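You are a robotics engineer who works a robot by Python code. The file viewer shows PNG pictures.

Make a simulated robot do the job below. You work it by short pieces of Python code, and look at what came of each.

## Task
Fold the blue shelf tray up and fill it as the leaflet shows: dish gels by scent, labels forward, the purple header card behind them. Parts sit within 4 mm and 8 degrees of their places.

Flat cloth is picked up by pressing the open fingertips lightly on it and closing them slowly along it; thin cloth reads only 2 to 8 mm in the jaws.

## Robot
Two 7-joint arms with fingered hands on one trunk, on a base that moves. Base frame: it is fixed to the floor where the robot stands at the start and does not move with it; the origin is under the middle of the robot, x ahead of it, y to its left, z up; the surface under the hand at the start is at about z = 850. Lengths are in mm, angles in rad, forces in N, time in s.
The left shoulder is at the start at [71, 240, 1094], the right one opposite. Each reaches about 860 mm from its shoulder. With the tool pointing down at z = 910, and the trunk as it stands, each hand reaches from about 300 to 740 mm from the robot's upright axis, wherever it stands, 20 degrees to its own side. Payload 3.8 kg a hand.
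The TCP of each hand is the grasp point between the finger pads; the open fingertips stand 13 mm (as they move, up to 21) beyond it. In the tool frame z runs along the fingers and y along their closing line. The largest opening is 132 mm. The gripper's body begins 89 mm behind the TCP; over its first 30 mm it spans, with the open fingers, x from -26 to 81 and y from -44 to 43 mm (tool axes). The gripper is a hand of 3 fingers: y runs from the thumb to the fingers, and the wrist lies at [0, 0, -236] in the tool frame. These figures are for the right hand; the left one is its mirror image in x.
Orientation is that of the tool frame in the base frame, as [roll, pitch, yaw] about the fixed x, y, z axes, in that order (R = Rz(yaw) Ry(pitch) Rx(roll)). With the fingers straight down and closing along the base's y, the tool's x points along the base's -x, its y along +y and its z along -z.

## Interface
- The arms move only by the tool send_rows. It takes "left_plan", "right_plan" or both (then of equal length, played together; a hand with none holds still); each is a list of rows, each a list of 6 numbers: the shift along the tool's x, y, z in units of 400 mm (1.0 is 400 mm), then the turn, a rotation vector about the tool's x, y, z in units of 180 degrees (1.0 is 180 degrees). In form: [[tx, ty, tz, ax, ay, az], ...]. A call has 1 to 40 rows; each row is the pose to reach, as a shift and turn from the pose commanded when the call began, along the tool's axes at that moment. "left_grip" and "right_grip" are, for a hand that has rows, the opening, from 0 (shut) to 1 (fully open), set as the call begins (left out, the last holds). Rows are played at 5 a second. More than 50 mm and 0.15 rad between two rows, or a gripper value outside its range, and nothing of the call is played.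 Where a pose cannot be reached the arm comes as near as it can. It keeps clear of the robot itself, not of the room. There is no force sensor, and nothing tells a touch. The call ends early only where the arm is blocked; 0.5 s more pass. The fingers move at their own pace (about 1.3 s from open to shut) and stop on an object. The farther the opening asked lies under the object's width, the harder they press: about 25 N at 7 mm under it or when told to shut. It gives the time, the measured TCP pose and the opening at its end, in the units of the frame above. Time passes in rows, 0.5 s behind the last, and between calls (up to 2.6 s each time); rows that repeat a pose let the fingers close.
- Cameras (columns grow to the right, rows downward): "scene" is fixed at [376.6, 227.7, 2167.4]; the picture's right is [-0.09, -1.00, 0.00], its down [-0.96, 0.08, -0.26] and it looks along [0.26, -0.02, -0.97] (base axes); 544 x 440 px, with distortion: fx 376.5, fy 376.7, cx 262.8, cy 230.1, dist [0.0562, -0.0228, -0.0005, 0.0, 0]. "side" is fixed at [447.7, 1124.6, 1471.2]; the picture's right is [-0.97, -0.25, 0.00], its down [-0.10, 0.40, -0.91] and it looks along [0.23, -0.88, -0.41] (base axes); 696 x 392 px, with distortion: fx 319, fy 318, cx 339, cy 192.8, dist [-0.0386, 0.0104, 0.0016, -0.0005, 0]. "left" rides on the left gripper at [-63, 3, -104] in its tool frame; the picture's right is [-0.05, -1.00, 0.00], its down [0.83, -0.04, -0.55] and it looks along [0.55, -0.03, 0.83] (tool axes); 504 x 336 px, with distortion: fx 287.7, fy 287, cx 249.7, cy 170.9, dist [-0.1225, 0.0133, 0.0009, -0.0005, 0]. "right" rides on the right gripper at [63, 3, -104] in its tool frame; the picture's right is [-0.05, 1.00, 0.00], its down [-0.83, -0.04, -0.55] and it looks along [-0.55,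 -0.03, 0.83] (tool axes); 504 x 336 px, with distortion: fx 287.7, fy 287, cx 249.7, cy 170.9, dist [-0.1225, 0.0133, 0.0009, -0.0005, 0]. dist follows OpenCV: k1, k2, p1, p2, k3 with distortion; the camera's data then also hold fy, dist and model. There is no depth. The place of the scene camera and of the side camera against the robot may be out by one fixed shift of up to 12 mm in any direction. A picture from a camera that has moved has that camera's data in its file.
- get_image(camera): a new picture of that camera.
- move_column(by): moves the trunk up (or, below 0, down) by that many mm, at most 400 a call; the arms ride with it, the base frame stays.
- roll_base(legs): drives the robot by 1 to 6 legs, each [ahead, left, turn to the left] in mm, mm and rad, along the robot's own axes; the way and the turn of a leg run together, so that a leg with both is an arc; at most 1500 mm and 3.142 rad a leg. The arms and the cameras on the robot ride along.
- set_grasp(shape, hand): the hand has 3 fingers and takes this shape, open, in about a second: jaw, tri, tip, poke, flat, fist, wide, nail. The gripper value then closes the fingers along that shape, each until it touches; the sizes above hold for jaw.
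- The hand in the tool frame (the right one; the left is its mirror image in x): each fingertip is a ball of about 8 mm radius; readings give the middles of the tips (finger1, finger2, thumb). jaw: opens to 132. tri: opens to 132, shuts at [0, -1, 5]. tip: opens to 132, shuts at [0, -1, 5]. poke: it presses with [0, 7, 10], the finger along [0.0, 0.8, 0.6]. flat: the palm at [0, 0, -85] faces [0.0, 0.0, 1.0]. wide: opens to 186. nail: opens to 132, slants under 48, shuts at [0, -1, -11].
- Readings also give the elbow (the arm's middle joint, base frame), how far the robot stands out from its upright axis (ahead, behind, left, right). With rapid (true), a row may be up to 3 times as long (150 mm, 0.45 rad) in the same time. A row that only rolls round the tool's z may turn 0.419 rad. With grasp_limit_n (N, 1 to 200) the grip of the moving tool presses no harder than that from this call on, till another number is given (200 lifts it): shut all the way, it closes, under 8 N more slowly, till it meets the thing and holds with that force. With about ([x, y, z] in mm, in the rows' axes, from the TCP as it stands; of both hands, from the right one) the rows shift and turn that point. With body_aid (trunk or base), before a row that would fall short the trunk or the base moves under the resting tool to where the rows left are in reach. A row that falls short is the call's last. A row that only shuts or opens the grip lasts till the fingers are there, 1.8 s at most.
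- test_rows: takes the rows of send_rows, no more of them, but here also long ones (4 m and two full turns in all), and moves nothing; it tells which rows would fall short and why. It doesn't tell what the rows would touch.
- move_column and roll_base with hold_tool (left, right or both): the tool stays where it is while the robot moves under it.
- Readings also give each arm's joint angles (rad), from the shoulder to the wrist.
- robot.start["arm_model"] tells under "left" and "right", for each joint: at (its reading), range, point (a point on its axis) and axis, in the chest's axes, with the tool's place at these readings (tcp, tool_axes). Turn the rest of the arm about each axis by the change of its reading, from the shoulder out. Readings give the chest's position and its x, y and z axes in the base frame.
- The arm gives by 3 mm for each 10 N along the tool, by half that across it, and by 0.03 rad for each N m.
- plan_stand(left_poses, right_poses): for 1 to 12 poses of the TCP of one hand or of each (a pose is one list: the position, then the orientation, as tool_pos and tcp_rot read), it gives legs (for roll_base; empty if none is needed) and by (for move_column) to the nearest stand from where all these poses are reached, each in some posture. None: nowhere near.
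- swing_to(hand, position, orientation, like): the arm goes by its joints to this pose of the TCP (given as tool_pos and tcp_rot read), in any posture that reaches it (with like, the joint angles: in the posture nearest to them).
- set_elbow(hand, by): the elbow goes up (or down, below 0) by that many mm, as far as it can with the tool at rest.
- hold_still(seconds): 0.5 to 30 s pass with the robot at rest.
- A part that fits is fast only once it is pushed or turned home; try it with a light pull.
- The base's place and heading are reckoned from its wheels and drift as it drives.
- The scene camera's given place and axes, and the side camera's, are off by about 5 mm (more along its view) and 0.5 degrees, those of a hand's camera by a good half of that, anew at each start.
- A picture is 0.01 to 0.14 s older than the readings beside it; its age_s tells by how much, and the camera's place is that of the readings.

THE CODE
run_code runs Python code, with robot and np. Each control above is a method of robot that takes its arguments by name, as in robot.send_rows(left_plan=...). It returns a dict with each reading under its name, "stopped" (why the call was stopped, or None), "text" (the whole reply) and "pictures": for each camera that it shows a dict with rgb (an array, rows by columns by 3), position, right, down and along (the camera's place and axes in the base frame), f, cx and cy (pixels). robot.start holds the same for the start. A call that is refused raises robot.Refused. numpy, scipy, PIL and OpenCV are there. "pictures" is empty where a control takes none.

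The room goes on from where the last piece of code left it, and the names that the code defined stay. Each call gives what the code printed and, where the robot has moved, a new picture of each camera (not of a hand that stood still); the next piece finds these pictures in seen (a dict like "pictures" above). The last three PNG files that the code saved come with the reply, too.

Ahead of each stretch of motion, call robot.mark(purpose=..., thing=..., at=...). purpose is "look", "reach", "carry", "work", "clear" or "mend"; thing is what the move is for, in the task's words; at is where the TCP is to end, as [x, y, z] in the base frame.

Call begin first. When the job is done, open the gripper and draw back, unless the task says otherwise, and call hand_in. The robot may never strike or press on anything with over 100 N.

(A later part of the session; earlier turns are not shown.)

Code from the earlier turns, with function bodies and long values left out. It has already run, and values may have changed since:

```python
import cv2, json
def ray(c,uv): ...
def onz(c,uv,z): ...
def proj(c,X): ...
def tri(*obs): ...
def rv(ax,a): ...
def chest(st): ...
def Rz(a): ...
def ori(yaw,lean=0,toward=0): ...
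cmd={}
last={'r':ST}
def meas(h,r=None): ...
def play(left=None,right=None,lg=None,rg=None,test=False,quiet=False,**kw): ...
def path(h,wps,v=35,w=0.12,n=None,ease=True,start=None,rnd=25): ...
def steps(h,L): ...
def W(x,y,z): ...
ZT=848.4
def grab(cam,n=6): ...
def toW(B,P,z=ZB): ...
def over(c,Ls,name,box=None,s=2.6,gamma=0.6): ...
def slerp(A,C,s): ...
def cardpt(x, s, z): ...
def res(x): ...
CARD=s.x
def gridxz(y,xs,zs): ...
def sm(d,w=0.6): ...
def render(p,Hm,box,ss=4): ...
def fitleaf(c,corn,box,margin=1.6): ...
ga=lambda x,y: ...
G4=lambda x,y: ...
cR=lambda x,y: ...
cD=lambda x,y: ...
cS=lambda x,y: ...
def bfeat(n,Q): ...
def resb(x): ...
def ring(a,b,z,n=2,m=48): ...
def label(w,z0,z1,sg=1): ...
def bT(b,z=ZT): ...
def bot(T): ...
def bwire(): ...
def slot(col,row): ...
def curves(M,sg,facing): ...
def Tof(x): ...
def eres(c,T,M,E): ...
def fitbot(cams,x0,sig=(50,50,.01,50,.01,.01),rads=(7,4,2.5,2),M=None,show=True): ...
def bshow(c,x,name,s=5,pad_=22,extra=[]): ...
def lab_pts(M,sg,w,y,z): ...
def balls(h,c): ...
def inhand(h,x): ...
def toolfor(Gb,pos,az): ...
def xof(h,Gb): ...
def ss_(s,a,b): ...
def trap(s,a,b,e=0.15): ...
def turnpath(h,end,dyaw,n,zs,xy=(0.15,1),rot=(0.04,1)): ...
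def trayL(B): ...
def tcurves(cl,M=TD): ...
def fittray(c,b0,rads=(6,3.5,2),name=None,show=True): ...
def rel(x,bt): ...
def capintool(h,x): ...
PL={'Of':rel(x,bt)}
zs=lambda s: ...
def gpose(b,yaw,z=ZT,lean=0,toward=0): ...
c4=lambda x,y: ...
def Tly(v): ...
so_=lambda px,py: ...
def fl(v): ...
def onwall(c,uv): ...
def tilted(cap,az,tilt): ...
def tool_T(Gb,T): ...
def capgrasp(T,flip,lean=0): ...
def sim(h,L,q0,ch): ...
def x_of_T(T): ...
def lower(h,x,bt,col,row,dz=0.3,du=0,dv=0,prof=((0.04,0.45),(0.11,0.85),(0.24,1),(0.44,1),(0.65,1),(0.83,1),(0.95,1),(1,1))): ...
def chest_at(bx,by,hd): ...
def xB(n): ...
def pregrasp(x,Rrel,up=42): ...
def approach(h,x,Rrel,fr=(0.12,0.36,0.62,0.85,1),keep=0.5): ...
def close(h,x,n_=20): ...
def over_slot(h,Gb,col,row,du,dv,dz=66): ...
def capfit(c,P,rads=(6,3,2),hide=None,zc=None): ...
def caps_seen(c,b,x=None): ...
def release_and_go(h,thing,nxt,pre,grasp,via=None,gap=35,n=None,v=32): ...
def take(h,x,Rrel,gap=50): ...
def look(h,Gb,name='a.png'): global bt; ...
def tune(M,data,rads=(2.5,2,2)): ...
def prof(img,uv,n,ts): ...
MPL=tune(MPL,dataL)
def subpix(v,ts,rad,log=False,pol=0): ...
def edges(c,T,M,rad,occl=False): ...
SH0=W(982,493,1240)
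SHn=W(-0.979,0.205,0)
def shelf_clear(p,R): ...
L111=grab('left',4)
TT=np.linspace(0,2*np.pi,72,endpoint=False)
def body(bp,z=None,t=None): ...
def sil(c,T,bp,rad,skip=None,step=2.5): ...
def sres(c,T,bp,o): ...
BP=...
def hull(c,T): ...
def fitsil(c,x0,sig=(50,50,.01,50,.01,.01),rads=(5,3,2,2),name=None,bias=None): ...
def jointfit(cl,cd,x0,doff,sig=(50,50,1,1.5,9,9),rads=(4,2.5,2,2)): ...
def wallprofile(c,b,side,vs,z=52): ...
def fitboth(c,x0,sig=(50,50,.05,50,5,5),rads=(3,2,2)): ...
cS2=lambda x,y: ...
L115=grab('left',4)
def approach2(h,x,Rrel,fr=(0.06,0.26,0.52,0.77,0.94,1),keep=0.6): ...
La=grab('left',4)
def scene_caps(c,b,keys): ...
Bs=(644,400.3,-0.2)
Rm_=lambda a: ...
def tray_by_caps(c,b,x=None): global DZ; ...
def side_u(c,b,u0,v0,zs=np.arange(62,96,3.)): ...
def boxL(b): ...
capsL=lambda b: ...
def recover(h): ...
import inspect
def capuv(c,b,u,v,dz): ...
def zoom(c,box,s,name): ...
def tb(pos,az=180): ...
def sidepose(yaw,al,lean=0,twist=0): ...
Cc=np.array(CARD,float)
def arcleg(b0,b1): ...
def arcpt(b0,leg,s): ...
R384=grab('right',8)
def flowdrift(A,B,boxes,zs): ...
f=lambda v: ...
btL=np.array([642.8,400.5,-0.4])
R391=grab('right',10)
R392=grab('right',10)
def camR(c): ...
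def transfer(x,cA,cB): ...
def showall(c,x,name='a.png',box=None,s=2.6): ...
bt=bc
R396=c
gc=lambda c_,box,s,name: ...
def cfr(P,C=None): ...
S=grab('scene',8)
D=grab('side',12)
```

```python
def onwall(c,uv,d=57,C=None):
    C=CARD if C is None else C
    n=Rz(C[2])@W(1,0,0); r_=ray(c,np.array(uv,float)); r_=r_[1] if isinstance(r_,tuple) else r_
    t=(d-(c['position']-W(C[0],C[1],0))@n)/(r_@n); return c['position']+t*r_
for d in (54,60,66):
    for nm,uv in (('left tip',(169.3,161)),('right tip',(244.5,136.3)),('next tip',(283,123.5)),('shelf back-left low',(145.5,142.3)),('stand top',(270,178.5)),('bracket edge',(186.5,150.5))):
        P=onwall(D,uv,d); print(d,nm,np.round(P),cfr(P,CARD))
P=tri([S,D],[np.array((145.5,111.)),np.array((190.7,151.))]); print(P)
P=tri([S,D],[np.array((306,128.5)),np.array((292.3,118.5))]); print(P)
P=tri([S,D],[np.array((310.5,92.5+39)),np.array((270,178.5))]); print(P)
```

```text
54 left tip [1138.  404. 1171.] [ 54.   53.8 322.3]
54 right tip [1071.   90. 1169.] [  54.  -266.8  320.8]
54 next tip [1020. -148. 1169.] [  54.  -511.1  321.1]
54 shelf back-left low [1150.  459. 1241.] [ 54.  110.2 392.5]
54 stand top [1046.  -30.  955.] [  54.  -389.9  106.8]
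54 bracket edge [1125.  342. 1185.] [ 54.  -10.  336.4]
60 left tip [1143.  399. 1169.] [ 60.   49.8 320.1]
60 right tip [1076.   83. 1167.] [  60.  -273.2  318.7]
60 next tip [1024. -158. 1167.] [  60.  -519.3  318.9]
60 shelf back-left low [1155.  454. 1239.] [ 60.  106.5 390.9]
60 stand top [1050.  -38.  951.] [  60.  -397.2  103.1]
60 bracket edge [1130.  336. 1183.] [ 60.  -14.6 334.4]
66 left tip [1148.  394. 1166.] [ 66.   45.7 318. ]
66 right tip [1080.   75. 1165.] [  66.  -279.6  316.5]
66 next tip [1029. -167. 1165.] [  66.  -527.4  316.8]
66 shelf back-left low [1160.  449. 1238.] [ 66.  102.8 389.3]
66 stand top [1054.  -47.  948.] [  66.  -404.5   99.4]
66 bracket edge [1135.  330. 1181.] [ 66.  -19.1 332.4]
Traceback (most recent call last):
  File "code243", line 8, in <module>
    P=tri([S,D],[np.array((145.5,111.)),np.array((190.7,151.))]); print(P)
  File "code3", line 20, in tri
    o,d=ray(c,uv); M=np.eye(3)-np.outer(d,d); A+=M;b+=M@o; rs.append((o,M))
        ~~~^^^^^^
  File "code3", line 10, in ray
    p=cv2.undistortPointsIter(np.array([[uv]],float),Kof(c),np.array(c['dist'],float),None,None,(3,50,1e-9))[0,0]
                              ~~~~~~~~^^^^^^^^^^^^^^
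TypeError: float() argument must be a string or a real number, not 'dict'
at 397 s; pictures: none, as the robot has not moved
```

```python
AL=78; GIN,GDN=38,24
def sidepose(yaw,al=AL,lean=0,twist=2.5,roll=0):
    a=np.radians(al); z=W(0,np.sin(a),-np.cos(a)); x=W(0,np.cos(a),np.sin(a)); y=np.cross(z,x)
    return Rz(yaw)@rv([0,1,0],np.radians(lean))@np.c_[x,y,z]@rv([1,0,0],np.radians(-twist))
def cW(P,C=None):
    C=Cc if C is None else C
    return W(C[0],C[1],ZT)+Rz(C[2])@np.array(P,float)
Cc=np.array(CARD,float); Cc[:2]+=(-2.5,0.8)
Rg=sidepose(-12,lean=-1.5); zg=223.3-GDN; gp=cW((zg*np.tan(np.radians(-2.2))+1.5,-86.1+GIN,zg))
print('grasp',cfr(gp),'wrist',cfr(gp+Rg@W(0,0,-236)))
# green card's top rear corner
def tri2(cs,uvs):
    A=np.zeros((3,3));b=np.zeros(3)
    for c_,uv in zip(cs,uvs):
        o,d=ray(c_,np.array(uv,float)); M=np.eye(3)-np.outer(d,d); A+=M; b+=M@o
    P=np.linalg.solve(A,b); return P,[np.round(proj(c_,P)-uv,1) for c_,uv in zip(cs,uvs)]
P,e=tri2([R384,L115,La],[(249,260.3),(266,267),(276,286)]); print(P,cfr(P),e); GC1=P
def clear(p,R,elb=None):
    """least clearances: wall, shelf, brackets, green card"""
    pts=[(p+R@W(*v_),r_) for v_,r_ in (((0,0,-236),40),((0,0,-180),40),((0,0,-135),45),((63,3,-104),26),((17,35,-100),12),((-17,35,-100),12),((-17,-35,-100),12),((12,41,-40),12),((-12,41,-40),12),((0,-41,-40),12),((-12,17,5),8),((12,17,5),8))]
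    if elb is not None:
        w=p+R@W(0,0,-236); pts+=[(w+t*(elb-w),45) for t in (.15,.3,.5,.75,1)]
    o=dict(wall=1e9,shelf=1e9,br=1e9,green=1e9)
    for P,r_ in pts:
        a,l,z=cfr(P); z+=ZT; d=55-a
        o['wall']=min(o['wall'],d-r_); A_,B_=d-172,1240-z
        o['shelf']=min(o['shelf'],(np.hypot(A_,B_) if A_>0 and B_>0 else max(A_,B_))-r_)
        for lb in (52,-270,-515):
            e_=max(0,(1169+0.526*d-z)*0.885) if d<135 else np.hypot(d-135,max(0,1240-z)); o['br']=min(o['br'],np.hypot(e_,max(0,abs(l-lb)-4))-r_)
        if -260<a<10: o['green']=min(o['green'],np.hypot(max(0,z-GC1[2]),max(0,abs(l-cfr(GC1)[1]-(-a)*0.03)-8))-r_)
    return {k:int(v) for k,v in o.items()}
print(clear(gp,Rg),clear(gp+W(0,0,33),Rg))
p,R=cmd['right']
look1=(cW((-42,-122,213)),Rg)
up=[(p+W(0,0,z_),R) for z_ in (5,16,33)]
wps=[(p+W(2,0,66),R),(W(745,345,1085),slerp(R,Rg,0.42)),(W(860,285,1080),slerp(R,Rg,0.9)),(cW((-100,-122,218)),Rg),look1]
L=up+path('right',wps,start=up[-1],v=34,w=0.125,rnd=22); print(len(L),steps('right',L))
o=sim('right',L,last['r']['right_joint angles'],chest(last['r']))
for (p_,R_),(q,e,pts) in zip(L,o): print(np.round(p_),np.round(q,2).tolist(),'%.3f'%e,'elb',np.round(pts[3]),'wr',np.round(pts[5]),clear(p_,R_,pts[3]))
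t=play(right=L,test=True)
```

```text
grasp [ -6.2 -48.1 199.3] wrist [ -17.6 -278.7  248. ]
[1077.5  204.7 1003.6] [  38.9 -154.   155.2] [array([0. , 0.5]), array([0.2, 0.3]), array([-0.4, -1.2])]
{'wall': 9, 'shelf': 83, 'br': 58, 'green': 29} {'wall': 9, 'shelf': 50, 'br': 29, 'green': 61}
27 (np.float64(33.66456742806817), 0.12330193504666324)
[679. 398. 994.] [2.32, 0.9, -1.47, 1.98, 1.64, -1.56, 0.45] 0.000 elb [ 702.  111. 1244.] wr [ 601.  391. 1217.] {'wall': 318, 'shelf': 146, 'br': 189, 'green': 1000000000}
[ 679.  398. 1005.] [2.33, 0.9, -1.46, 1.96, 1.66, -1.58, 0.43] 0.001 elb [ 700.  110. 1249.] wr [ 601.  391. 1228.] {'wall': 320, 'shelf': 148, 'br': 191, 'green': 1000000000}
[ 679.  398. 1022.] [2.36, 0.91, -1.45, 1.94, 1.69, -1.6, 0.41] 0.002 elb [ 697.  108. 1256.] wr [ 601.  391. 1245.] {'wall': 323, 'shelf': 151, 'br': 194, 'green': 1000000000}
[ 680.  398. 1036.] [2.38, 0.91, -1.43, 1.92, 1.72, -1.62, 0.39] 0.001 elb [ 694.  107. 1262.] wr [ 602.  391. 1259.] {'wall': 325, 'shelf': 153, 'br': 197, 'green': 1000000000}
[ 684.  396. 1054.] [2.39, 0.94, -1.41, 1.9, 1.75, -1.63, 0.37] 0.000 elb [ 692.   98. 1267.] wr [ 609.  386. 1278.] {'wall': 325, 'shelf': 153, 'br': 199, 'green': 1000000000}
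[ 691.  390. 1060.] [2.37, 1.0, -1.38, 1.9, 1.78, -1.59, 0.4] 0.000 elb [ 696.   77. 1263.] wr [ 629.  367. 1287.] {'wall': 317, 'shelf': 145, 'br': 197, 'green': 1000000000}
[ 699.  383. 1064.] [2.34, 1.08, -1.36, 1.9, 1.81, -1.54, 0.42] 0.000 elb [ 699.   53. 1256.] wr [ 649.  346. 1292.] {'wall': 309, 'shelf': 137, 'br': 199, 'green': 1000000000}
[ 708.  376. 1068.] [2.31, 1.15, -1.33, 1.91, 1.84, -1.49, 0.45] 0.000 elb [ 700.   30. 1249.] wr [ 669.  324. 1295.] {'wall': 303, 'shelf': 131, 'br': 193, 'green': 1000000000}
[ 716.  369. 1071.] [2.28, 1.22, -1.31, 1.91, 1.87, -1.43, 0.47] 0.000 elb [ 700.    7. 1242.] wr [ 687.  301. 1296.] {'wall': 299, 'shelf': 127, 'br': 180, 'green': 1000000000}
[ 724.  362. 1075.] [2.24, 1.28, -1.29, 1.92, 1.9, -1.37, 0.5] 0.000 elb [ 698.  -15. 1235.] wr [ 704.  278. 1295.] {'wall': 296, 'shelf': 124, 'br': 171, 'green': 1000000000}
[ 732.  356. 1079.] [2.2, 1.35, -1.27, 1.92, 1.94, -1.31, 0.52] 0.000 elb [ 694.  -36. 1228.] wr [ 719.  255. 1293.] {'wall': 296, 'shelf': 124, 'br': 165, 'green': 1000000000}
[ 740.  349. 1083.] [2.16, 1.41, -1.25, 1.92, 1.98, -1.24, 0.53] 0.000 elb [ 689.  -56. 1221.] wr [ 733.  232. 1288.] {'wall': 297, 'shelf': 126, 'br': 164, 'green': 1000000000}
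[ 751.  342. 1085.] [2.12, 1.48, -1.24, 1.92, 2.03, -1.17, 0.54] 0.000 elb [ 682.  -75. 1214.] wr [ 747.  209. 1280.] {'wall': 295, 'shelf': 123, 'br': 160, 'green': 1000000000}
[ 764.  335. 1084.] [2.06, 1.53, -1.23, 1.92, 2.08, -1.08, 0.54] 0.000 elb [ 675.  -92. 1207.] wr [ 762.  188. 1269.] {'wall': 279, 'shelf': 107, 'br': 144, 'green': 121}
[ 777.  328. 1084.] [2.01, 1.58, -1.23, 1.91, 2.13, -1.0, 0.54] 0.000 elb [ 668. -107. 1201.] wr [ 776.  167. 1256.] {'wall': 263, 'shelf': 91, 'br': 128, 'green': 114}
[ 790.  322. 1083.] [1.95, 1.63, -1.23, 1.9, 2.2, -0.91, 0.52] 0.000 elb [ 660. -120. 1196.] wr [ 787.  147. 1242.] {'wall': 247, 'shelf': 75, 'br': 112, 'green': 81}
[ 803.  315. 1082.] [1.9, 1.67, -1.22, 1.9, 2.28, -0.83, 0.5] 0.000 elb [ 653. -132. 1191.] wr [ 797.  128. 1227.] {'wall': 234, 'shelf': 63, 'br': 100, 'green': 77}
[ 816.  308. 1082.] [1.84, 1.71, -1.22, 1.89, 2.37, -0.75, 0.47] 0.000 elb [ 646. -141. 1188.] wr [ 806.  111. 1211.] {'wall': 222, 'shelf': 54, 'br': 93, 'green': 74}
[ 829.  301. 1081.] [1.78, 1.73, -1.22, 1.88, 2.48, -0.66, 0.43] 0.000 elb [ 640. -149. 1185.] wr [ 812.   95. 1195.] {'wall': 212, 'shelf': 52, 'br': 92, 'green': 70}
[ 841.  295. 1081.] [1.72, 1.76, -1.22, 1.88, 2.6, -0.59, 0.38] 0.000 elb [ 635. -156. 1182.] wr [ 817.   81. 1179.] {'wall': 205, 'shelf': 55, 'br': 97, 'green': 67}
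[ 855.  288. 1080.] [1.66, 1.78, -1.2, 1.87, 2.75, -0.52, 0.3] 0.000 elb [ 631. -161. 1179.] wr [ 821.   69. 1163.] {'wall': 194, 'shelf': 61, 'br': 104, 'green': 63}
[ 879.  281. 1077.] [1.52, 1.75, -1.1, 1.81, 2.86, -0.5, 0.23] 0.001 elb [ 634. -160. 1169.] wr [ 836.   59. 1148.] {'wall': 171, 'shelf': 65, 'br': 101, 'green': 59}
[ 911.  273. 1072.] [1.32, 1.68, -0.89, 1.7, 2.86, -0.53, 0.25] 0.000 elb [ 644. -156. 1145.] wr [ 861.   50. 1132.] {'wall': 139, 'shelf': 58, 'br': 92, 'green': 53}
[ 944.  266. 1067.] [1.26, 1.61, -0.82, 1.57, 2.86, -0.56, 0.25] 0.002 elb [ 655. -147. 1125.] wr [ 886.   42. 1119.] {'wall': 108, 'shelf': 62, 'br': 82, 'green': 48}
[ 976.  259. 1064.] [1.3, 1.53, -0.83, 1.41, 2.84, -0.65, 0.24] 0.000 elb [ 668. -131. 1112.] wr [ 917.   35. 1113.] {'wall': 75, 'shelf': 66, 'br': 71, 'green': 45}
[ 997.  255. 1062.] [1.34, 1.48, -0.85, 1.29, 2.82, -0.72, 0.24] 0.000 elb [ 678. -118. 1105.] wr [ 938.   31. 1111.] {'wall': 53, 'shelf': 68, 'br': 64, 'green': 44}
[1005.  253. 1061.] [1.36, 1.46, -0.85, 1.25, 2.81, -0.75, 0.23] 0.001 elb [ 682. -112. 1102.] wr [ 945.   29. 1110.] {'wall': 45, 'shelf': 69, 'br': 62, 'green': 43}
every row is in reach
right fingertips at the last pose, as now bent (base frame): [[1031.0, 254.0, 1073.0], [1030.0, 250.0, 1049.0], [981.0, 263.0, 1060.0]]
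at 397 s; pictures: scene, side
```

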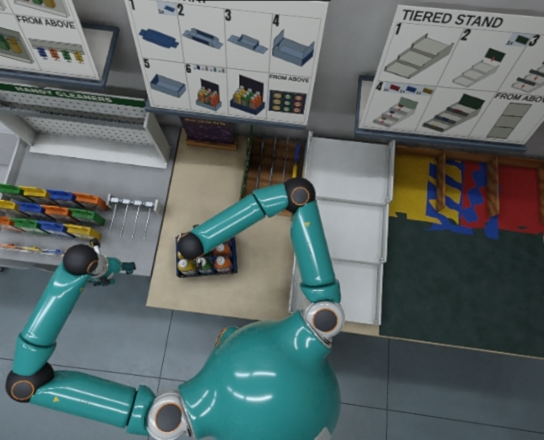

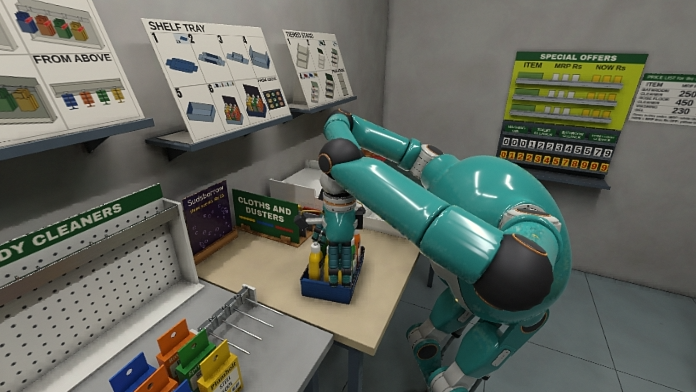

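```python
GC1=GC1.copy(); GC1[2]=1010
src=inspect.getsource(clear).replace('-260<a<10','-260<a<52'); exec(src)
ch=chest(last['r'])
Rp=sidepose(2,lean=0.5); pp=toW(bt,(63,-86.1+GIN,1+zg))
def chain(L0,q0,show=2):
    La_=path('right',[(cW((-6,-112,211)),Rg),(gp,Rg)],start=L0[-1],v=20)
    Lb=path('right',[(gp+W(0,0,36),Rg),(cW((-80,-40,245)),Rg),(W(860,360,1118),slerp(Rg,Rp,.7)),(pp+W(40,0,66),Rp),(pp+W(0,0,62),Rp),(pp,Rp)],start=La_[-1],v=30)
    A=L0+La_+Lb; o=sim('right',A,q0,ch)
    for (p_,R_),(q,e,pts) in list(zip(A,o))[::show]: print(np.round(p_),np.round(q,2).tolist(),'%.3f'%e,'elb',np.round(pts[3]),list(clear(p_,R_,pts[3]).values()))
    return A
wps=[(p+W(2,0,66),R),(W(790,345,1075),slerp(R,Rg,0.36)),(W(905,290,1068),slerp(R,Rg,0.76)),(cW((-75,-122,215)),slerp(R,Rg,0.97)),look1]
L=up+path('right',wps,start=up[-1],v=34,w=0.125,rnd=22); print(len(L),steps('right',L))
A=chain(L,last['r']['right_joint angles'])
```

```text
25 (np.float64(22.183579810629208), 0.12231446012432727)
[679. 398. 994.] [2.32, 0.9, -1.47, 1.98, 1.64, -1.56, 0.45] 0.000 elb [ 702.  111. 1244.] [318, 146, 189, 1000000000]
[ 679.  398. 1022.] [2.36, 0.91, -1.45, 1.94, 1.69, -1.6, 0.41] 0.002 elb [ 697.  108. 1256.] [323, 151, 194, 1000000000]
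[ 686.  396. 1054.] [2.39, 0.94, -1.41, 1.89, 1.75, -1.63, 0.37] 0.000 elb [ 693.   98. 1267.] [325, 153, 198, 1000000000]
[ 717.  381. 1062.] [2.33, 1.09, -1.37, 1.87, 1.79, -1.54, 0.37] 0.000 elb [ 701.   49. 1252.] [306, 134, 198, 1000000000]
[ 749.  365. 1068.] [2.25, 1.22, -1.32, 1.83, 1.86, -1.43, 0.37] 0.000 elb [ 702.    4. 1235.] [296, 124, 177, 1000000000]
[ 782.  349. 1073.] [2.16, 1.34, -1.29, 1.77, 1.95, -1.32, 0.35] 0.000 elb [ 698.  -33. 1220.] [284, 112, 150, 127]
[ 813.  334. 1074.] [2.06, 1.43, -1.26, 1.71, 2.05, -1.2, 0.34] 0.000 elb [ 691.  -64. 1204.] [238, 66, 107, 84]
[ 844.  319. 1072.] [1.96, 1.51, -1.24, 1.66, 2.19, -1.07, 0.32] 0.000 elb [ 683.  -88. 1190.] [196, 24, 62, 60]
[ 875.  305. 1070.] [1.84, 1.56, -1.21, 1.6, 2.35, -0.95, 0.28] 0.000 elb [ 676. -106. 1177.] [161, -1, 31, 55]
[ 906.  290. 1068.] [1.72, 1.59, -1.18, 1.54, 2.54, -0.84, 0.23] 0.000 elb [ 671. -118. 1164.] [134, 16, 37, 52]
[ 940.  274. 1066.] [1.6, 1.59, -1.14, 1.47, 2.76, -0.75, 0.17] 0.000 elb [ 669. -124. 1150.] [108, 44, 69, 48]
[ 978.  259. 1063.] [1.4, 1.53, -0.94, 1.37, 2.86, -0.71, 0.19] 0.000 elb [ 673. -124. 1121.] [71, 64, 71, 40]
[1005.  253. 1061.] [1.39, 1.47, -0.91, 1.25, 2.86, -0.74, 0.2] 0.001 elb [ 682. -112. 1108.] [45, 69, 62, 37]
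[1025.  254. 1060.] [1.44, 1.4, -0.93, 1.11, 2.83, -0.81, 0.2] 0.000 elb [ 693.  -93. 1103.] [26, 70, 59, 36]
[1045.  272. 1056.] [1.51, 1.3, -0.96, 0.97, 2.79, -0.86, 0.19] 0.000 elb [ 708.  -63. 1096.] [10, 74, 59, 33]
[1052.  303. 1050.] [1.56, 1.22, -0.98, 0.9, 2.76, -0.84, 0.2] 0.000 elb [ 718.  -36. 1092.] [9, 80, 57, 30]
[1056.  318. 1048.] [1.58, 1.18, -0.99, 0.87, 2.75, -0.84, 0.2] 0.000 elb [ 721.  -24. 1090.] [9, 83, 58, 23]
[1050.  319. 1077.] [1.63, 1.22, -1.01, 0.91, 2.73, -0.83, 0.27] 0.002 elb [ 720.  -29. 1105.] [15, 53, 34, 51]
[1004.  335. 1091.] [1.6, 1.35, -1.04, 1.25, 2.71, -0.63, 0.38] 0.000 elb [ 705.  -68. 1119.] [64, 39, 45, 64]
[ 949.  347. 1101.] [1.6, 1.45, -1.05, 1.49, 2.71, -0.53, 0.45] 0.000 elb [ 692.  -93. 1132.] [118, 30, 57, 74]
[ 893.  355. 1111.] [1.6, 1.52, -1.04, 1.66, 2.72, -0.5, 0.49] 0.000 elb [ 680. -110. 1143.] [169, 38, 68, 86]
[ 838.  359. 1118.] [1.59, 1.6, -1.03, 1.84, 2.74, -0.45, 0.53] 0.000 elb [ 666. -127. 1154.] [210, 66, 96, 93]
[ 781.  355. 1118.] [1.56, 1.69, -1.01, 2.04, 2.77, -0.36, 0.54] 0.000 elb [ 647. -147. 1165.] [256, 104, 138, 97]
[ 725.  353. 1115.] [1.56, 1.77, -1.0, 2.24, 2.78, -0.26, 0.57] 0.000 elb [ 630. -162. 1177.] [305, 148, 186, 1000000000]
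[ 705.  353. 1076.] [1.39, 1.76, -0.94, 2.32, 2.86, -0.15, 0.4] 0.001 elb [ 630. -166. 1165.] [321, 173, 208, 1000000000]
[ 705.  353. 1051.] [1.24, 1.72, -0.85, 2.32, 2.86, -0.13, 0.33] 0.002 elb [ 634. -165. 1148.] [321, 175, 212, 1000000000]
at 397 s; pictures: none, as the robot has not moved
```

```python
p,R=cmd['right']
wps=[(p+W(2,0,66),R),(W(750,345,1082),slerp(R,Rg,0.42)),(W(866,285,1078),slerp(R,Rg,0.88)),(cW((-95,-122,217)),Rg),look1]
L=up+path('right',wps,start=up[-1],v=34,w=0.125,rnd=22); print(len(L),steps('right',L))
o=sim('right',L,last['r']['right_joint angles'],ch); cl_=np.array([list(clear(p_,R_,pts[3]).values()) for (p_,R_),(q,e,pts) in zip(L,o)]); print(cl_.min(0))
assert cl_.min()>30
t=play(right=L,test=True)
robot.mark(purpose='reach',thing='purple header card',at=np.round(gp,1).tolist())
r=play(right=L)
R402=grab('right',10)
def cardL(C,th=3):
    o=[]
    for d_ in (0,th):
        o.append(np.array([cardpt(C,s_,z)+Rz(C[2])@W(d_,0,0) for s_,z in ((-1,28),(1,28),(1,C[4]),(-1,C[4]),(-1,28))]))
    return o
over(R402,cardL(Cc)+[np.array([cW((54,l,0)) for l in np.linspace(-100,300,20)])],'a.png')
```

```text
27 (np.float64(32.85647516634103), 0.12024080439758192)
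[45 45 62 37]
every row is in reach
right fingertips at the last pose, as now bent (base frame): [[1031.0, 254.0, 1073.0], [1030.0, 250.0, 1049.0], [981.0, 263.0, 1060.0]]
t 402.6 stopped None
  right [1005.7  255.4 1060.3] err [ 0.7  2.5 -1.1] rot [-0.3  0.   0.1] gap 33.8 q [1.27, 1.4, -0.68, 1.23, 2.64, -0.79, 0.32] elb [685.6, -109.6, 1083.0]
at 403 s; pictures: scene, right, side, a.png
```

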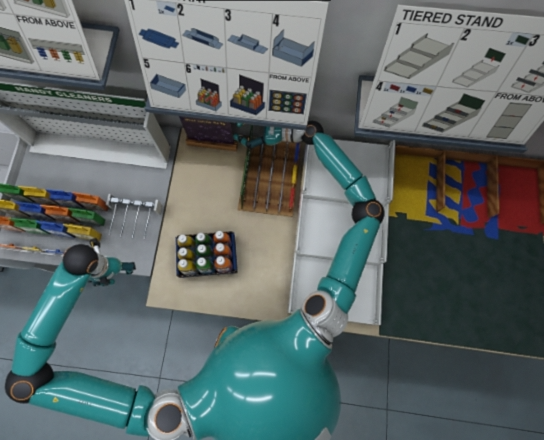

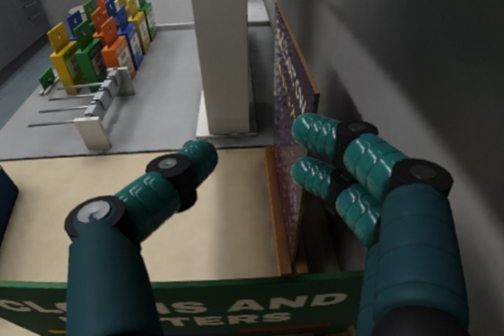

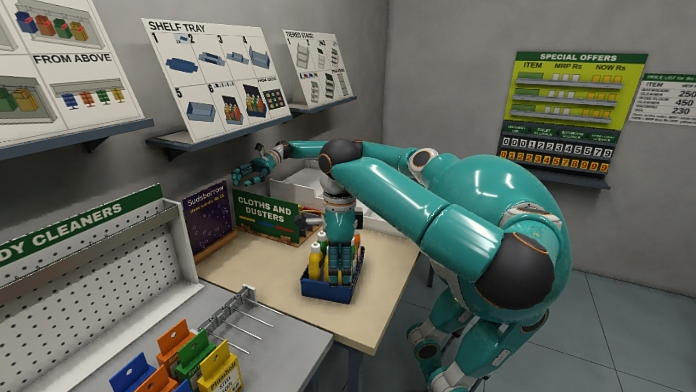

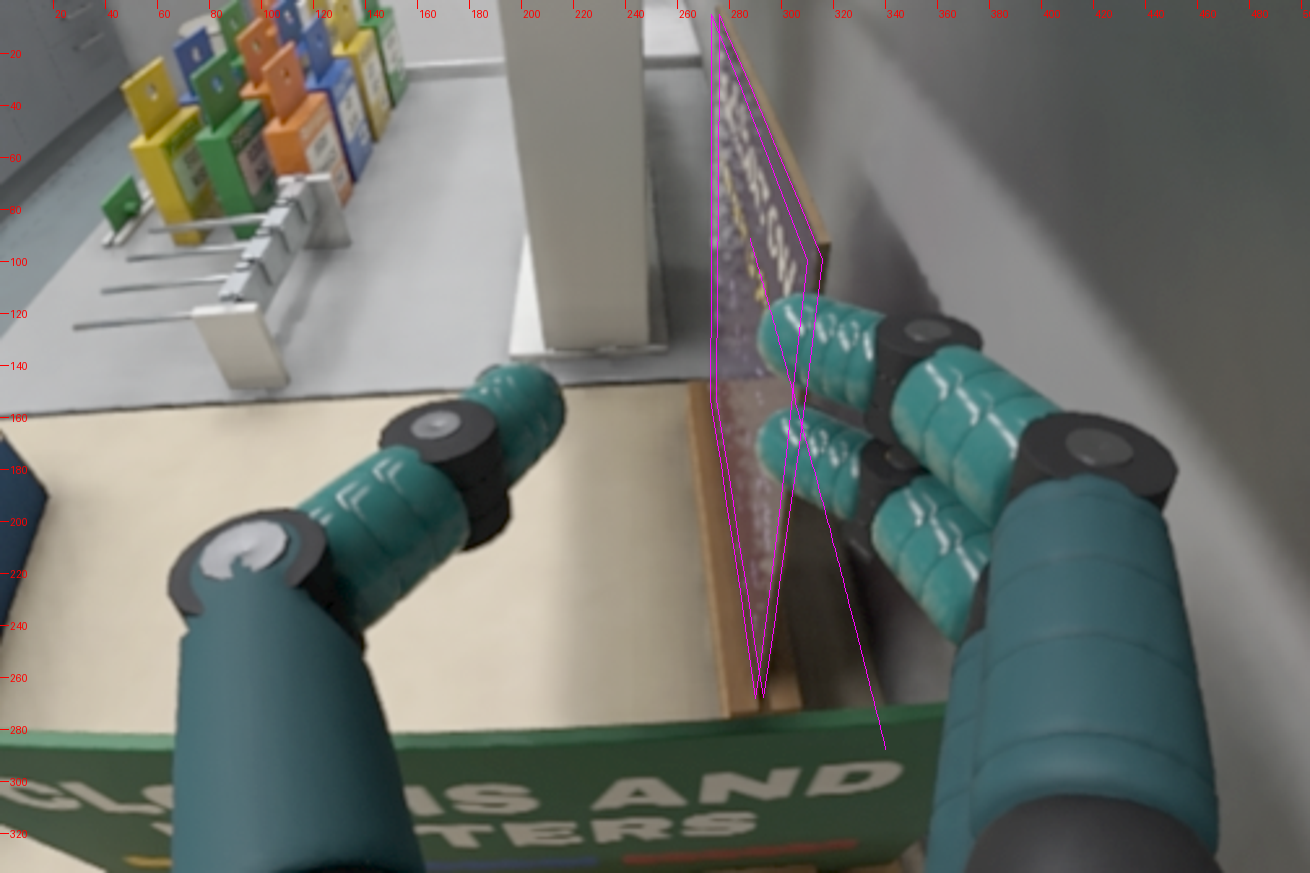

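```python
S=grab('scene',16)
o=scene_caps(S,Bs,list(PL)); off=np.median([o[k]-PL[k][:2] for k in PL],0); print(off)
for k in PL: print(k,np.round(o[k]-off,1),PL[k][:2])
MP=MPL; cl=grab('left',6); 
xm=np.r_[toW(btL,(-7.4,59,0))[:2],851,180,0,0]; Rrel=ori(180)
pre=pregrasp(xm,Rrel,up=40); print(pre[0])
Ll=path('left',[(pre[0]+W(-10,40,22),slerp(cmd['left'][1],pre[1],.85)),pre],v=32,rnd=25); print(len(Ll),steps('left',Ll)); 
for p_,R_ in Ll: print(np.round(p_))
t=play(left=Ll,test=True)
```

```text
[1.1 1.6]
Of [-44.9 -57.3] [-44.9 -57.3]
Gf [-44.    1.6] [-44.3   1.6]
Om [ -2.9 -58.1] [ -2.9 -57.9]
Yf [-44.   59.1] [-43.8  58.9]
Gm [-2.3 -0.6] [-2.4 -0.6]
Ob [ 37.5 -58.5] [ 38.  -58.5]
Yb [35.1 58.7] [35.6 59. ]
Ym [-7.3 58.7] [-7.6 58.9]
Gb [36.1  0.9] [36.1  1.3]
[ 635.8  456.6 1028.5]
8 (np.float64(31.64072628332312), 0.04504330343495913)
[ 573.  619. 1058.]
[ 583.  596. 1057.]
[ 595.  567. 1055.]
[ 608.  538. 1053.]
[ 620.  509. 1051.]
[ 630.  481. 1042.]
[ 634.  463. 1032.]
[ 636.  457. 1028.]
every row is in reach
left fingertips at the last pose, as now bent (base frame): [[648.0, 483.0, 1024.0], [624.0, 482.0, 1024.0], [636.0, 431.0, 1025.0]]
at 403 s; pictures: scene, side
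```

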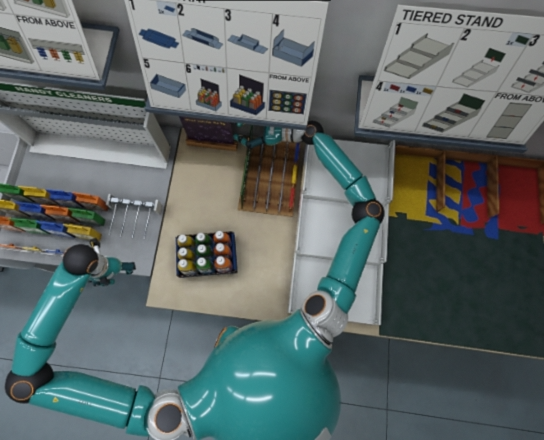

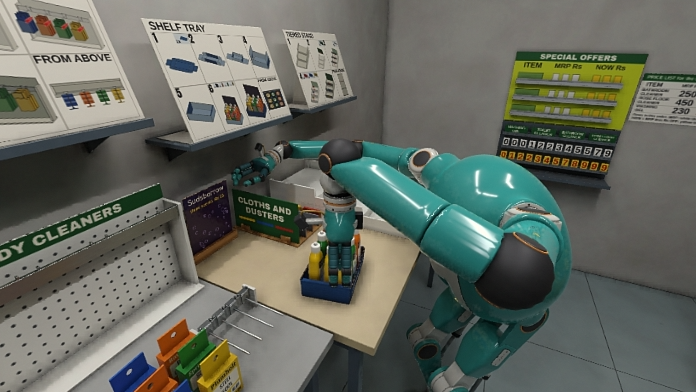

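```python
robot.mark(purpose='mend',thing='middle yellow dish gel',at=np.round(pre[0]-W(0,0,40),1).tolist())
r=play(left=Ll,lg=40/132)
c=grab('left',6); PLm=PL.pop('Ym'); b1=tray_by_caps(c,btL); print(b1,capuv(c,b1,-7.4,59,DZ))
Dref=grab('side',20)
for k,q in (('Yf',PL['Yf']),('Ym',(-7.2,59)),('Yb',PL['Yb'])): print(k, side_u(Dref,Bs,q[0],q[1]))
print(meas('right')[0])
```

```text
t 404.7 stopped None
  left [ 635.8  455.2 1027.8] err [-0.  -1.4 -0.7] rot [0.1 0.  0.4] gap 39.6 q [2.19, 0.77, -1.23, 1.66, -1.26, 1.71, -0.62] elb [439.1, 676.2, 1210.1]
  caps ['Of', 'Om', 'Yf', 'Gm', 'Ob', 'Yb', 'Gb'] [643.5 401.2  -1.7] res [-0.1  0.1  0.3 -0.  -0.3 -0.3  0.2  0.1  0.2  0.5 -0.5 -0.1  0.2 -0.3]
[643.5 401.2  -0.4] (array([-8. , 58.6]), 38, np.float64(0.19))
Yf -44.07010391372033
Ym -7.3376321194228025
Yb 35.318470311692856
[1005.6  255.4 1060.6]
at 405 s; pictures: scene, left, side
```

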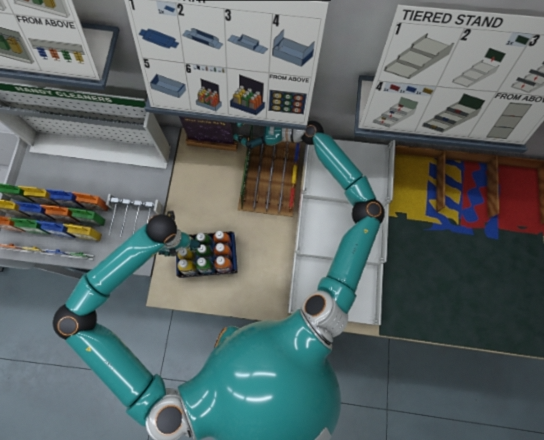

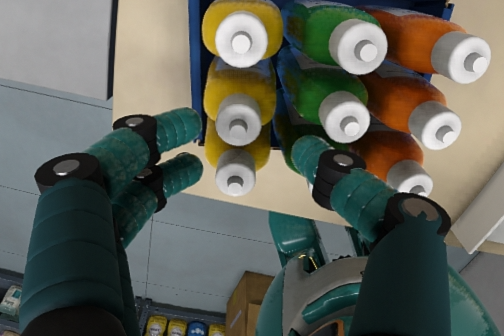

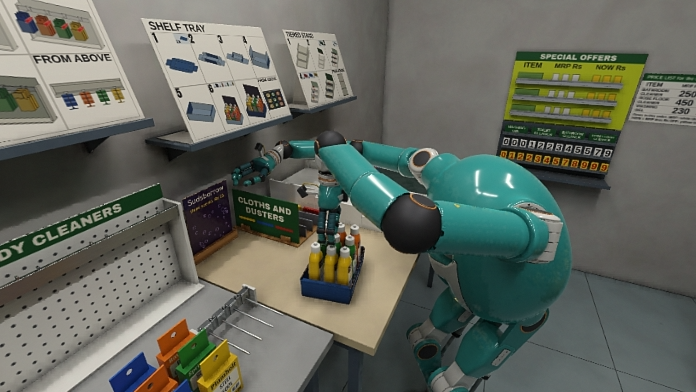

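```python
p,R=cmd['left']; pm,Rm=meas('left'); tgt=W(635.0,457.6,988.2)
d=tgt-(p+0.5*(pm-p)); print(d)
L=[(p+W(d[0],d[1],0)*min(1,.6+.4*i)+W(0,0,d[2])*f_,R) for i,f_ in enumerate((0.08,0.28,0.55,0.8,0.95,1))]
r=play(left=L,quiet=True)
c=grab('left',6); print(meas('left')[0]); b1=tray_by_caps(c,b1); q=capuv(c,b1,-7.6,59,DZ); print(q, toW(b1,(*q[0],0))[:2]-meas('left')[0][:2])
# side camera: shift of the bottle against the reference picture, by height
def side_shift(Dn,Dr,u0,v0,zs=((54,66),(66,78),(78,90),(90,102))):
    out=[]; T=(toW(Bs,(u0,v0,1)),Rz(180+Bs[2])); k=lambda im:((im[...,0]+im[...,1])/2-im[...,2]).astype('f4'); a,b=k(Dr['rgb'].astype('f4')),k(Dn['rgb'].astype('f4'))
    sc=np.linalg.norm(proj(Dr,T[0]+W(1,0,80))-proj(Dr,T[0]+W(0,0,80))); ts=np.arange(-3,3.01,.05)
    for z0,z1 in zs:
        e=[]
        for im in (a,b):
            acc=[]
            for z in np.arange(z0,z1,1.):
                P_=body(BP,np.full(72,z),TT)[0]; uv=proj(Dr,T[0]+P_@T[1].T); p_=uv[uv[:,0].argmin()]
                acc.append(cv2.remap(im,(p_[0]+ts)[None].astype('f4'),np.full((1,len(ts)),p_[1],'f4'),cv2.INTER_CUBIC)[0])
            v=np.mean(acc,0); j0=v[:70].argmin(); lo,hi=v[j0],v[-20:].mean(); j=j0+np.argmax(v[j0:]>(lo+hi)/2); e.append(np.interp((lo+hi)/2,v[j-1:j+1],ts[j-1:j+1]))
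        out.append(round(float(-(e[1]-e[0])/sc),2))
    return out
Dn=grab('side',20); print(side_shift(Dn,Dref,-6,59))
```

```text
[ -0.8   1.7 -40. ]
[635.2 459.1 988. ]
  caps ['Of', 'Gf', 'Om', 'Yf', 'Gm', 'Yb', 'Gb'] [643.3 402.   -1.8] res [-0.   0.2  0.4 -0.3  0.5  0.1 -0.7 -0.1  0.1  0.3 -0.5 -0.   0.2 -0.1]
(array([-8.1, 58.4]), 29, np.float64(0.23)) [0.4 1.4]
[-0.04, 0.02, 0.01, 0.04]
at 406 s; pictures: scene, left, side
```

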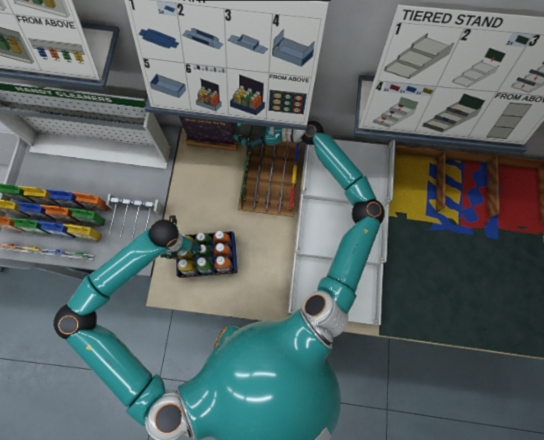

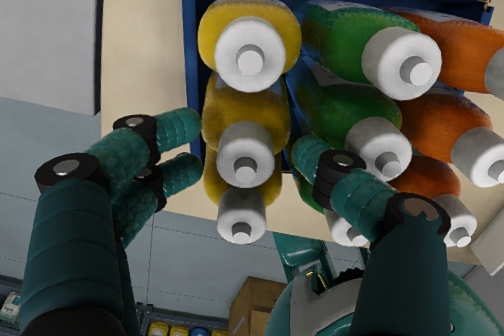

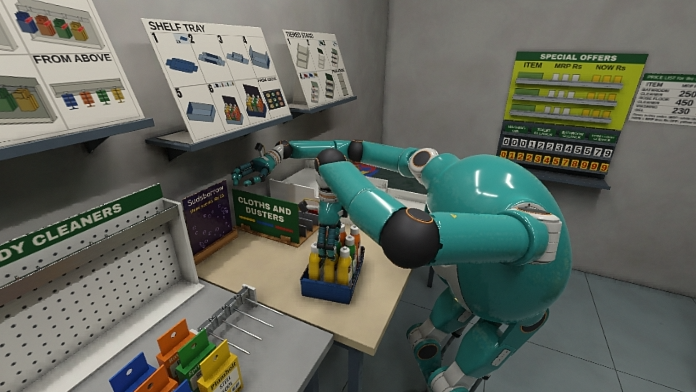

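```python
r=play(left=[cmd['left']]*2,lg=0,grasp_limit_n=20,quiet=True)
c=grab('left',6); print(meas('left')[0],r['left_finger_gap']); zg0=meas('left')[0][2]; b1=tray_by_caps(c,b1); print(capuv(c,b1,-7.6,59,DZ)); print(side_shift(grab('side',16),Dref,-6,59))
assert 14<r['left_finger_gap']<20
p,R=cmd['left']
r=play(left=[(p+W(0.2,0,2.5),R),(p+W(1.8,0,4),R),(p+W(3.3,0,4),R),(p+W(3.7,0,4),R)],quiet=True)
c=grab('left',6); print(meas('left')[0]); b1=tray_by_caps(c,b1); print(capuv(c,b1,-4,59,DZ+meas('left')[0][2]-zg0)); print(side_shift(grab('side',16),Dref,-6,59))
```

```text
[635.3 459.3 987.7] 16.3
  caps ['Of', 'Om', 'Yf', 'Gm', 'Yb', 'Gb'] [643.3 402.   -1.9] res [ 0.2  0.1  0.6  0.1 -0.6 -0.2  0.2  0.2 -0.5 -0.1  0.1 -0.1]
(array([-8.5, 61.7]), 18, np.float64(0.28))
[0.2, 0.34, 0.69, 0.71]
[639.  458.  991.6]
  caps ['Of', 'Om', 'Yf', 'Gm', 'Yb', 'Gb'] [643.7 401.1  -2.1] res [ 0.2  0.3  0.5 -0.  -0.5 -0.1  0.2  0.  -0.5 -0.1  0.1 -0.1]
(array([-5.3, 60.9]), 19, np.float64(0.28))
[2.92, 3.7, 3.05, 3.2]
at 409 s; pictures: scene, left, side
```

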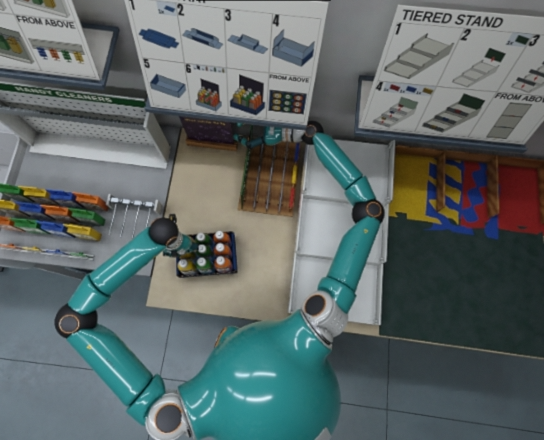

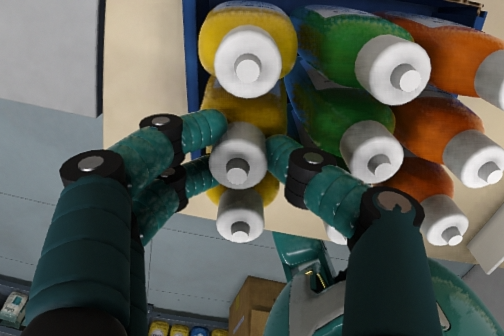

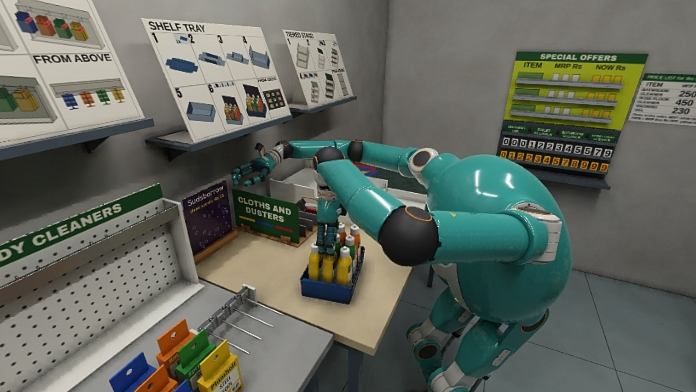

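```python
p,R=cmd['left']
r=play(left=[(p+W(0.4,-0.3,-1.8),R),(p+W(0.7,-0.5,-3.6),R),(p+W(0.7,-0.5,-4.4),R)],quiet=True)
c=grab('left',6); print(meas('left')[0]); b1=tray_by_caps(c,b1); print(capuv(c,b1,-4,60,DZ+max(0,meas('left')[0][2]-zg0))); print(side_shift(grab('side',16),Dref,-6,59))
Ls=[]
for k,(u,v) in {'Ym':(-4.2,58.4),'Yb':PL['Yb'][:2],'Yf':PL['Yf'][:2]}.items():
    T=(toW(b1,(u,v,0.3+DZ)),Rz(180+b1[2]))
    for z in (40,90): Ls.append(T[0]+body(BP,np.full(72,z),TT)[0]@T[1].T)
    Ls.append(T[0]+ring(12.1,12.1,MP['hc']))
over(c,Ls,'a.png',(170,0,330,250),4)
```

```text
[639.2 458.9 988.2]
  caps ['Of', 'Om', 'Yf', 'Gm', 'Gb'] [643.9 401.1  -2.8] res [ 0.3  0.3  0.6  0.1 -0.6 -0.4 -0.1  0.1 -0.2 -0.2]
(array([-4.3, 61.2]), 24, np.float64(0.23))
[4.08, 4.5, 4.07, 3.95]
at 410 s; pictures: scene, left, side, a.png
```

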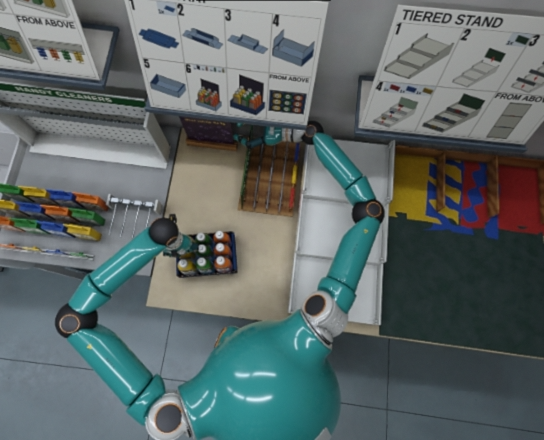

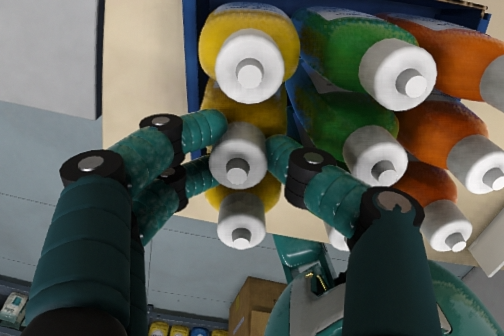

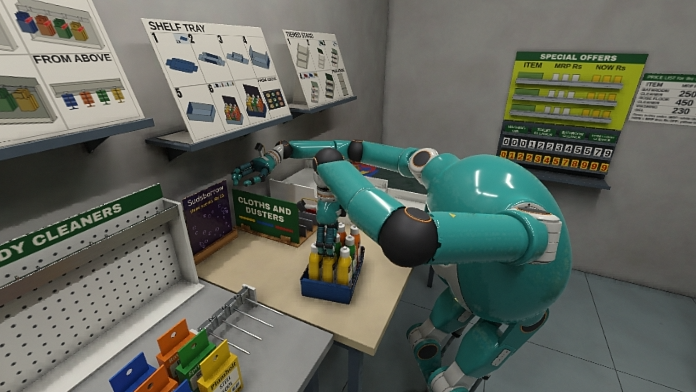

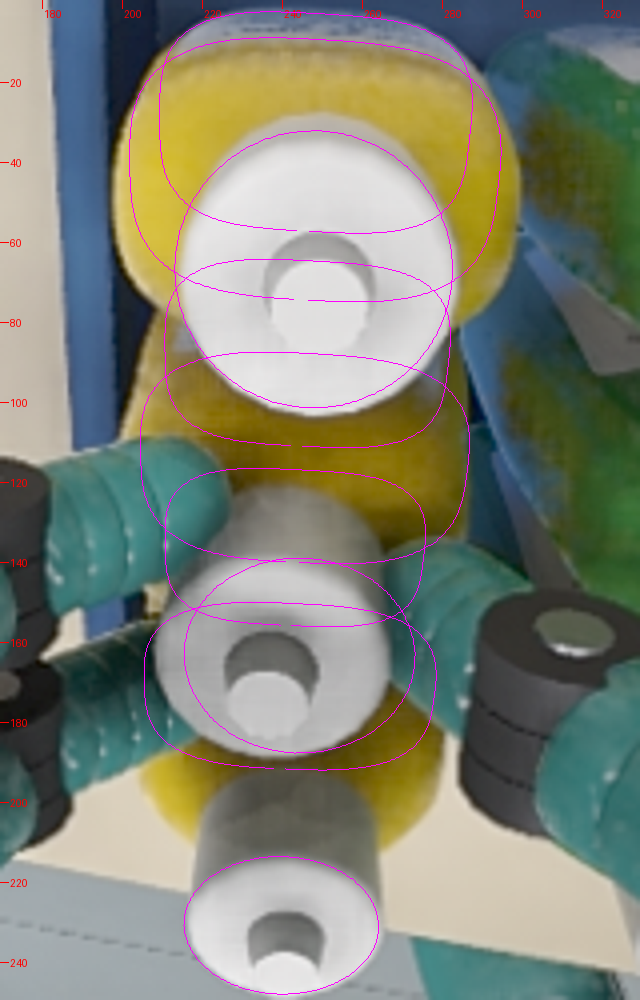

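```python
p,R=cmd['left']
robot.mark(purpose='clear',thing='middle yellow dish gel',at=(p+W(0,0,60)).tolist())
r=play(left=[(p,R)],lg=35/132,quiet=True)
c=grab('left',8); print(meas('left')[0]); b1=tray_by_caps(c,b1); print(capuv(c,b1,-4,59,DZ)); print(side_shift(grab('side',16),Dref,-6,59))
```

```text
[639.3 458.9 988.2]
  caps ['Of', 'Gf', 'Om', 'Yf', 'Gb'] [643.7 400.7  -3. ] res [-0.1  0.7  0.4 -0.7  0.6  0.2 -0.7 -0.2 -0.2  0. ]
(array([-2.9, 59.3]), 33, np.float64(0.02))
[5.21, 5.74, 5.32, 6.13]
at 411 s; pictures: scene, left, side
```

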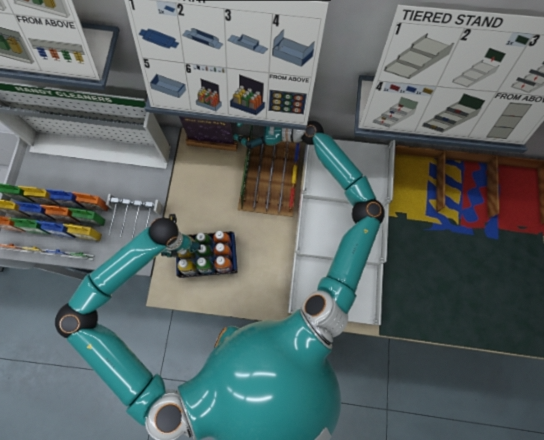

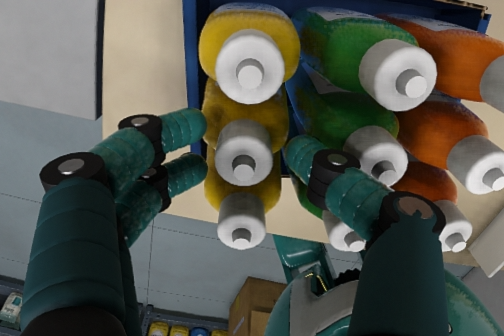

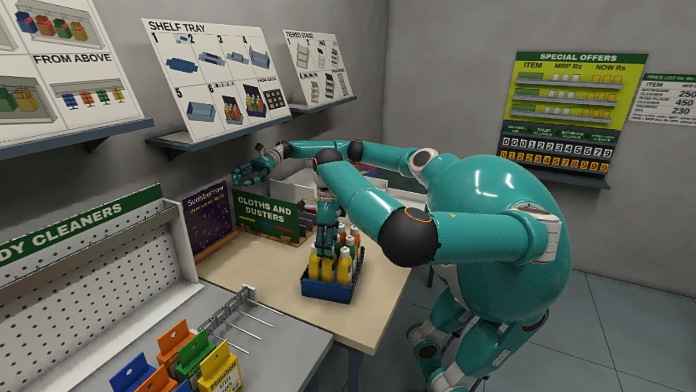

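```python
PL['Ym']=np.array([-2.5,59.3,0.9,0.2]); btL=np.array([643.5,401.2,-0.4])
p,R=cmd['left']; park=(W(705,603,1052),ori(90))
up=[(p+W(0,0,z_),R) for z_ in (5,16,33)]
L=up+path('left',[(p+W(0,3,60),ori(2)),(p+W(25,70,68),ori(42)),park],start=up[-1],v=36,w=0.135,rnd=20)
print(len(L),steps('left',L)); t=play(left=L,test=True)
assert 'every row' in (t if isinstance(t,str) else t['text'])
robot.mark(purpose='clear',thing='middle yellow dish gel',at=park[0].tolist())
r=play(left=L)
S=grab('scene',16); cl=grab('left',10); L414=cl
o=scene_caps(S,Bs,list(PL)); off=np.median([o[k]-PL[k][:2] for k in PL],0); print(off)
for k in PL: print(k,np.round(o[k]-off,1),PL[k][:2])
b1=tray_by_caps(cl,btL)
over(cl,boxL(btL)+[toW(btL,(*PL[k][:2],0.3+DZ))+ring(12.1,12.1,MP['hc']) for k in PL],'a.png'); zoom(S,(170,222,245,285),13,'b.png')
```

```text
18 (np.float64(17.0), 0.12522541718344976)
every row is in reach
left fingertips at the last pose, as now bent (base frame): [[680.0, 615.0, 1047.0], [679.0, 591.0, 1046.0], [731.0, 603.0, 1048.0]]
t 414.9 stopped None
  left [ 705.   603.5 1051.5] err [ 0.   0.5 -0.5] rot [-0.2 -0.3 -0. ] gap 33.8 q [2.25, 0.85, -1.4, 1.18, -1.26, 1.75, 0.38] elb [425.0, 687.8, 1224.5]
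[1.1 1.6]
Of [-44.8 -57.2] [-44.9 -57.3]
Gf [-44.    1.6] [-44.3   1.6]
Om [ -2.8 -58.2] [ -2.9 -57.9]
Yf [-43.8  59.1] [-43.8  58.9]
Gm [-2.2 -0.7] [-2.4 -0.6]
Ob [ 37.5 -58.5] [ 38.  -58.5]
Yb [35.  58.7] [35.6 59. ]
Gb [36.   0.8] [36.1  1.3]
Ym [-2.6 59.6] [-2.5 59.3]
  caps ['Of', 'Om', 'Gm', 'Ob', 'Yb', 'Gb', 'Ym'] [640.1 401.2  -1.1] res [-0.1 -0.1  0.2 -0.1  0.1  0.2  0.2  0.6 -0.4 -0.1  0.1 -0.5 -0.1 -0. ]
at 415 s; pictures: scene, left, side, a.png, b.png
```

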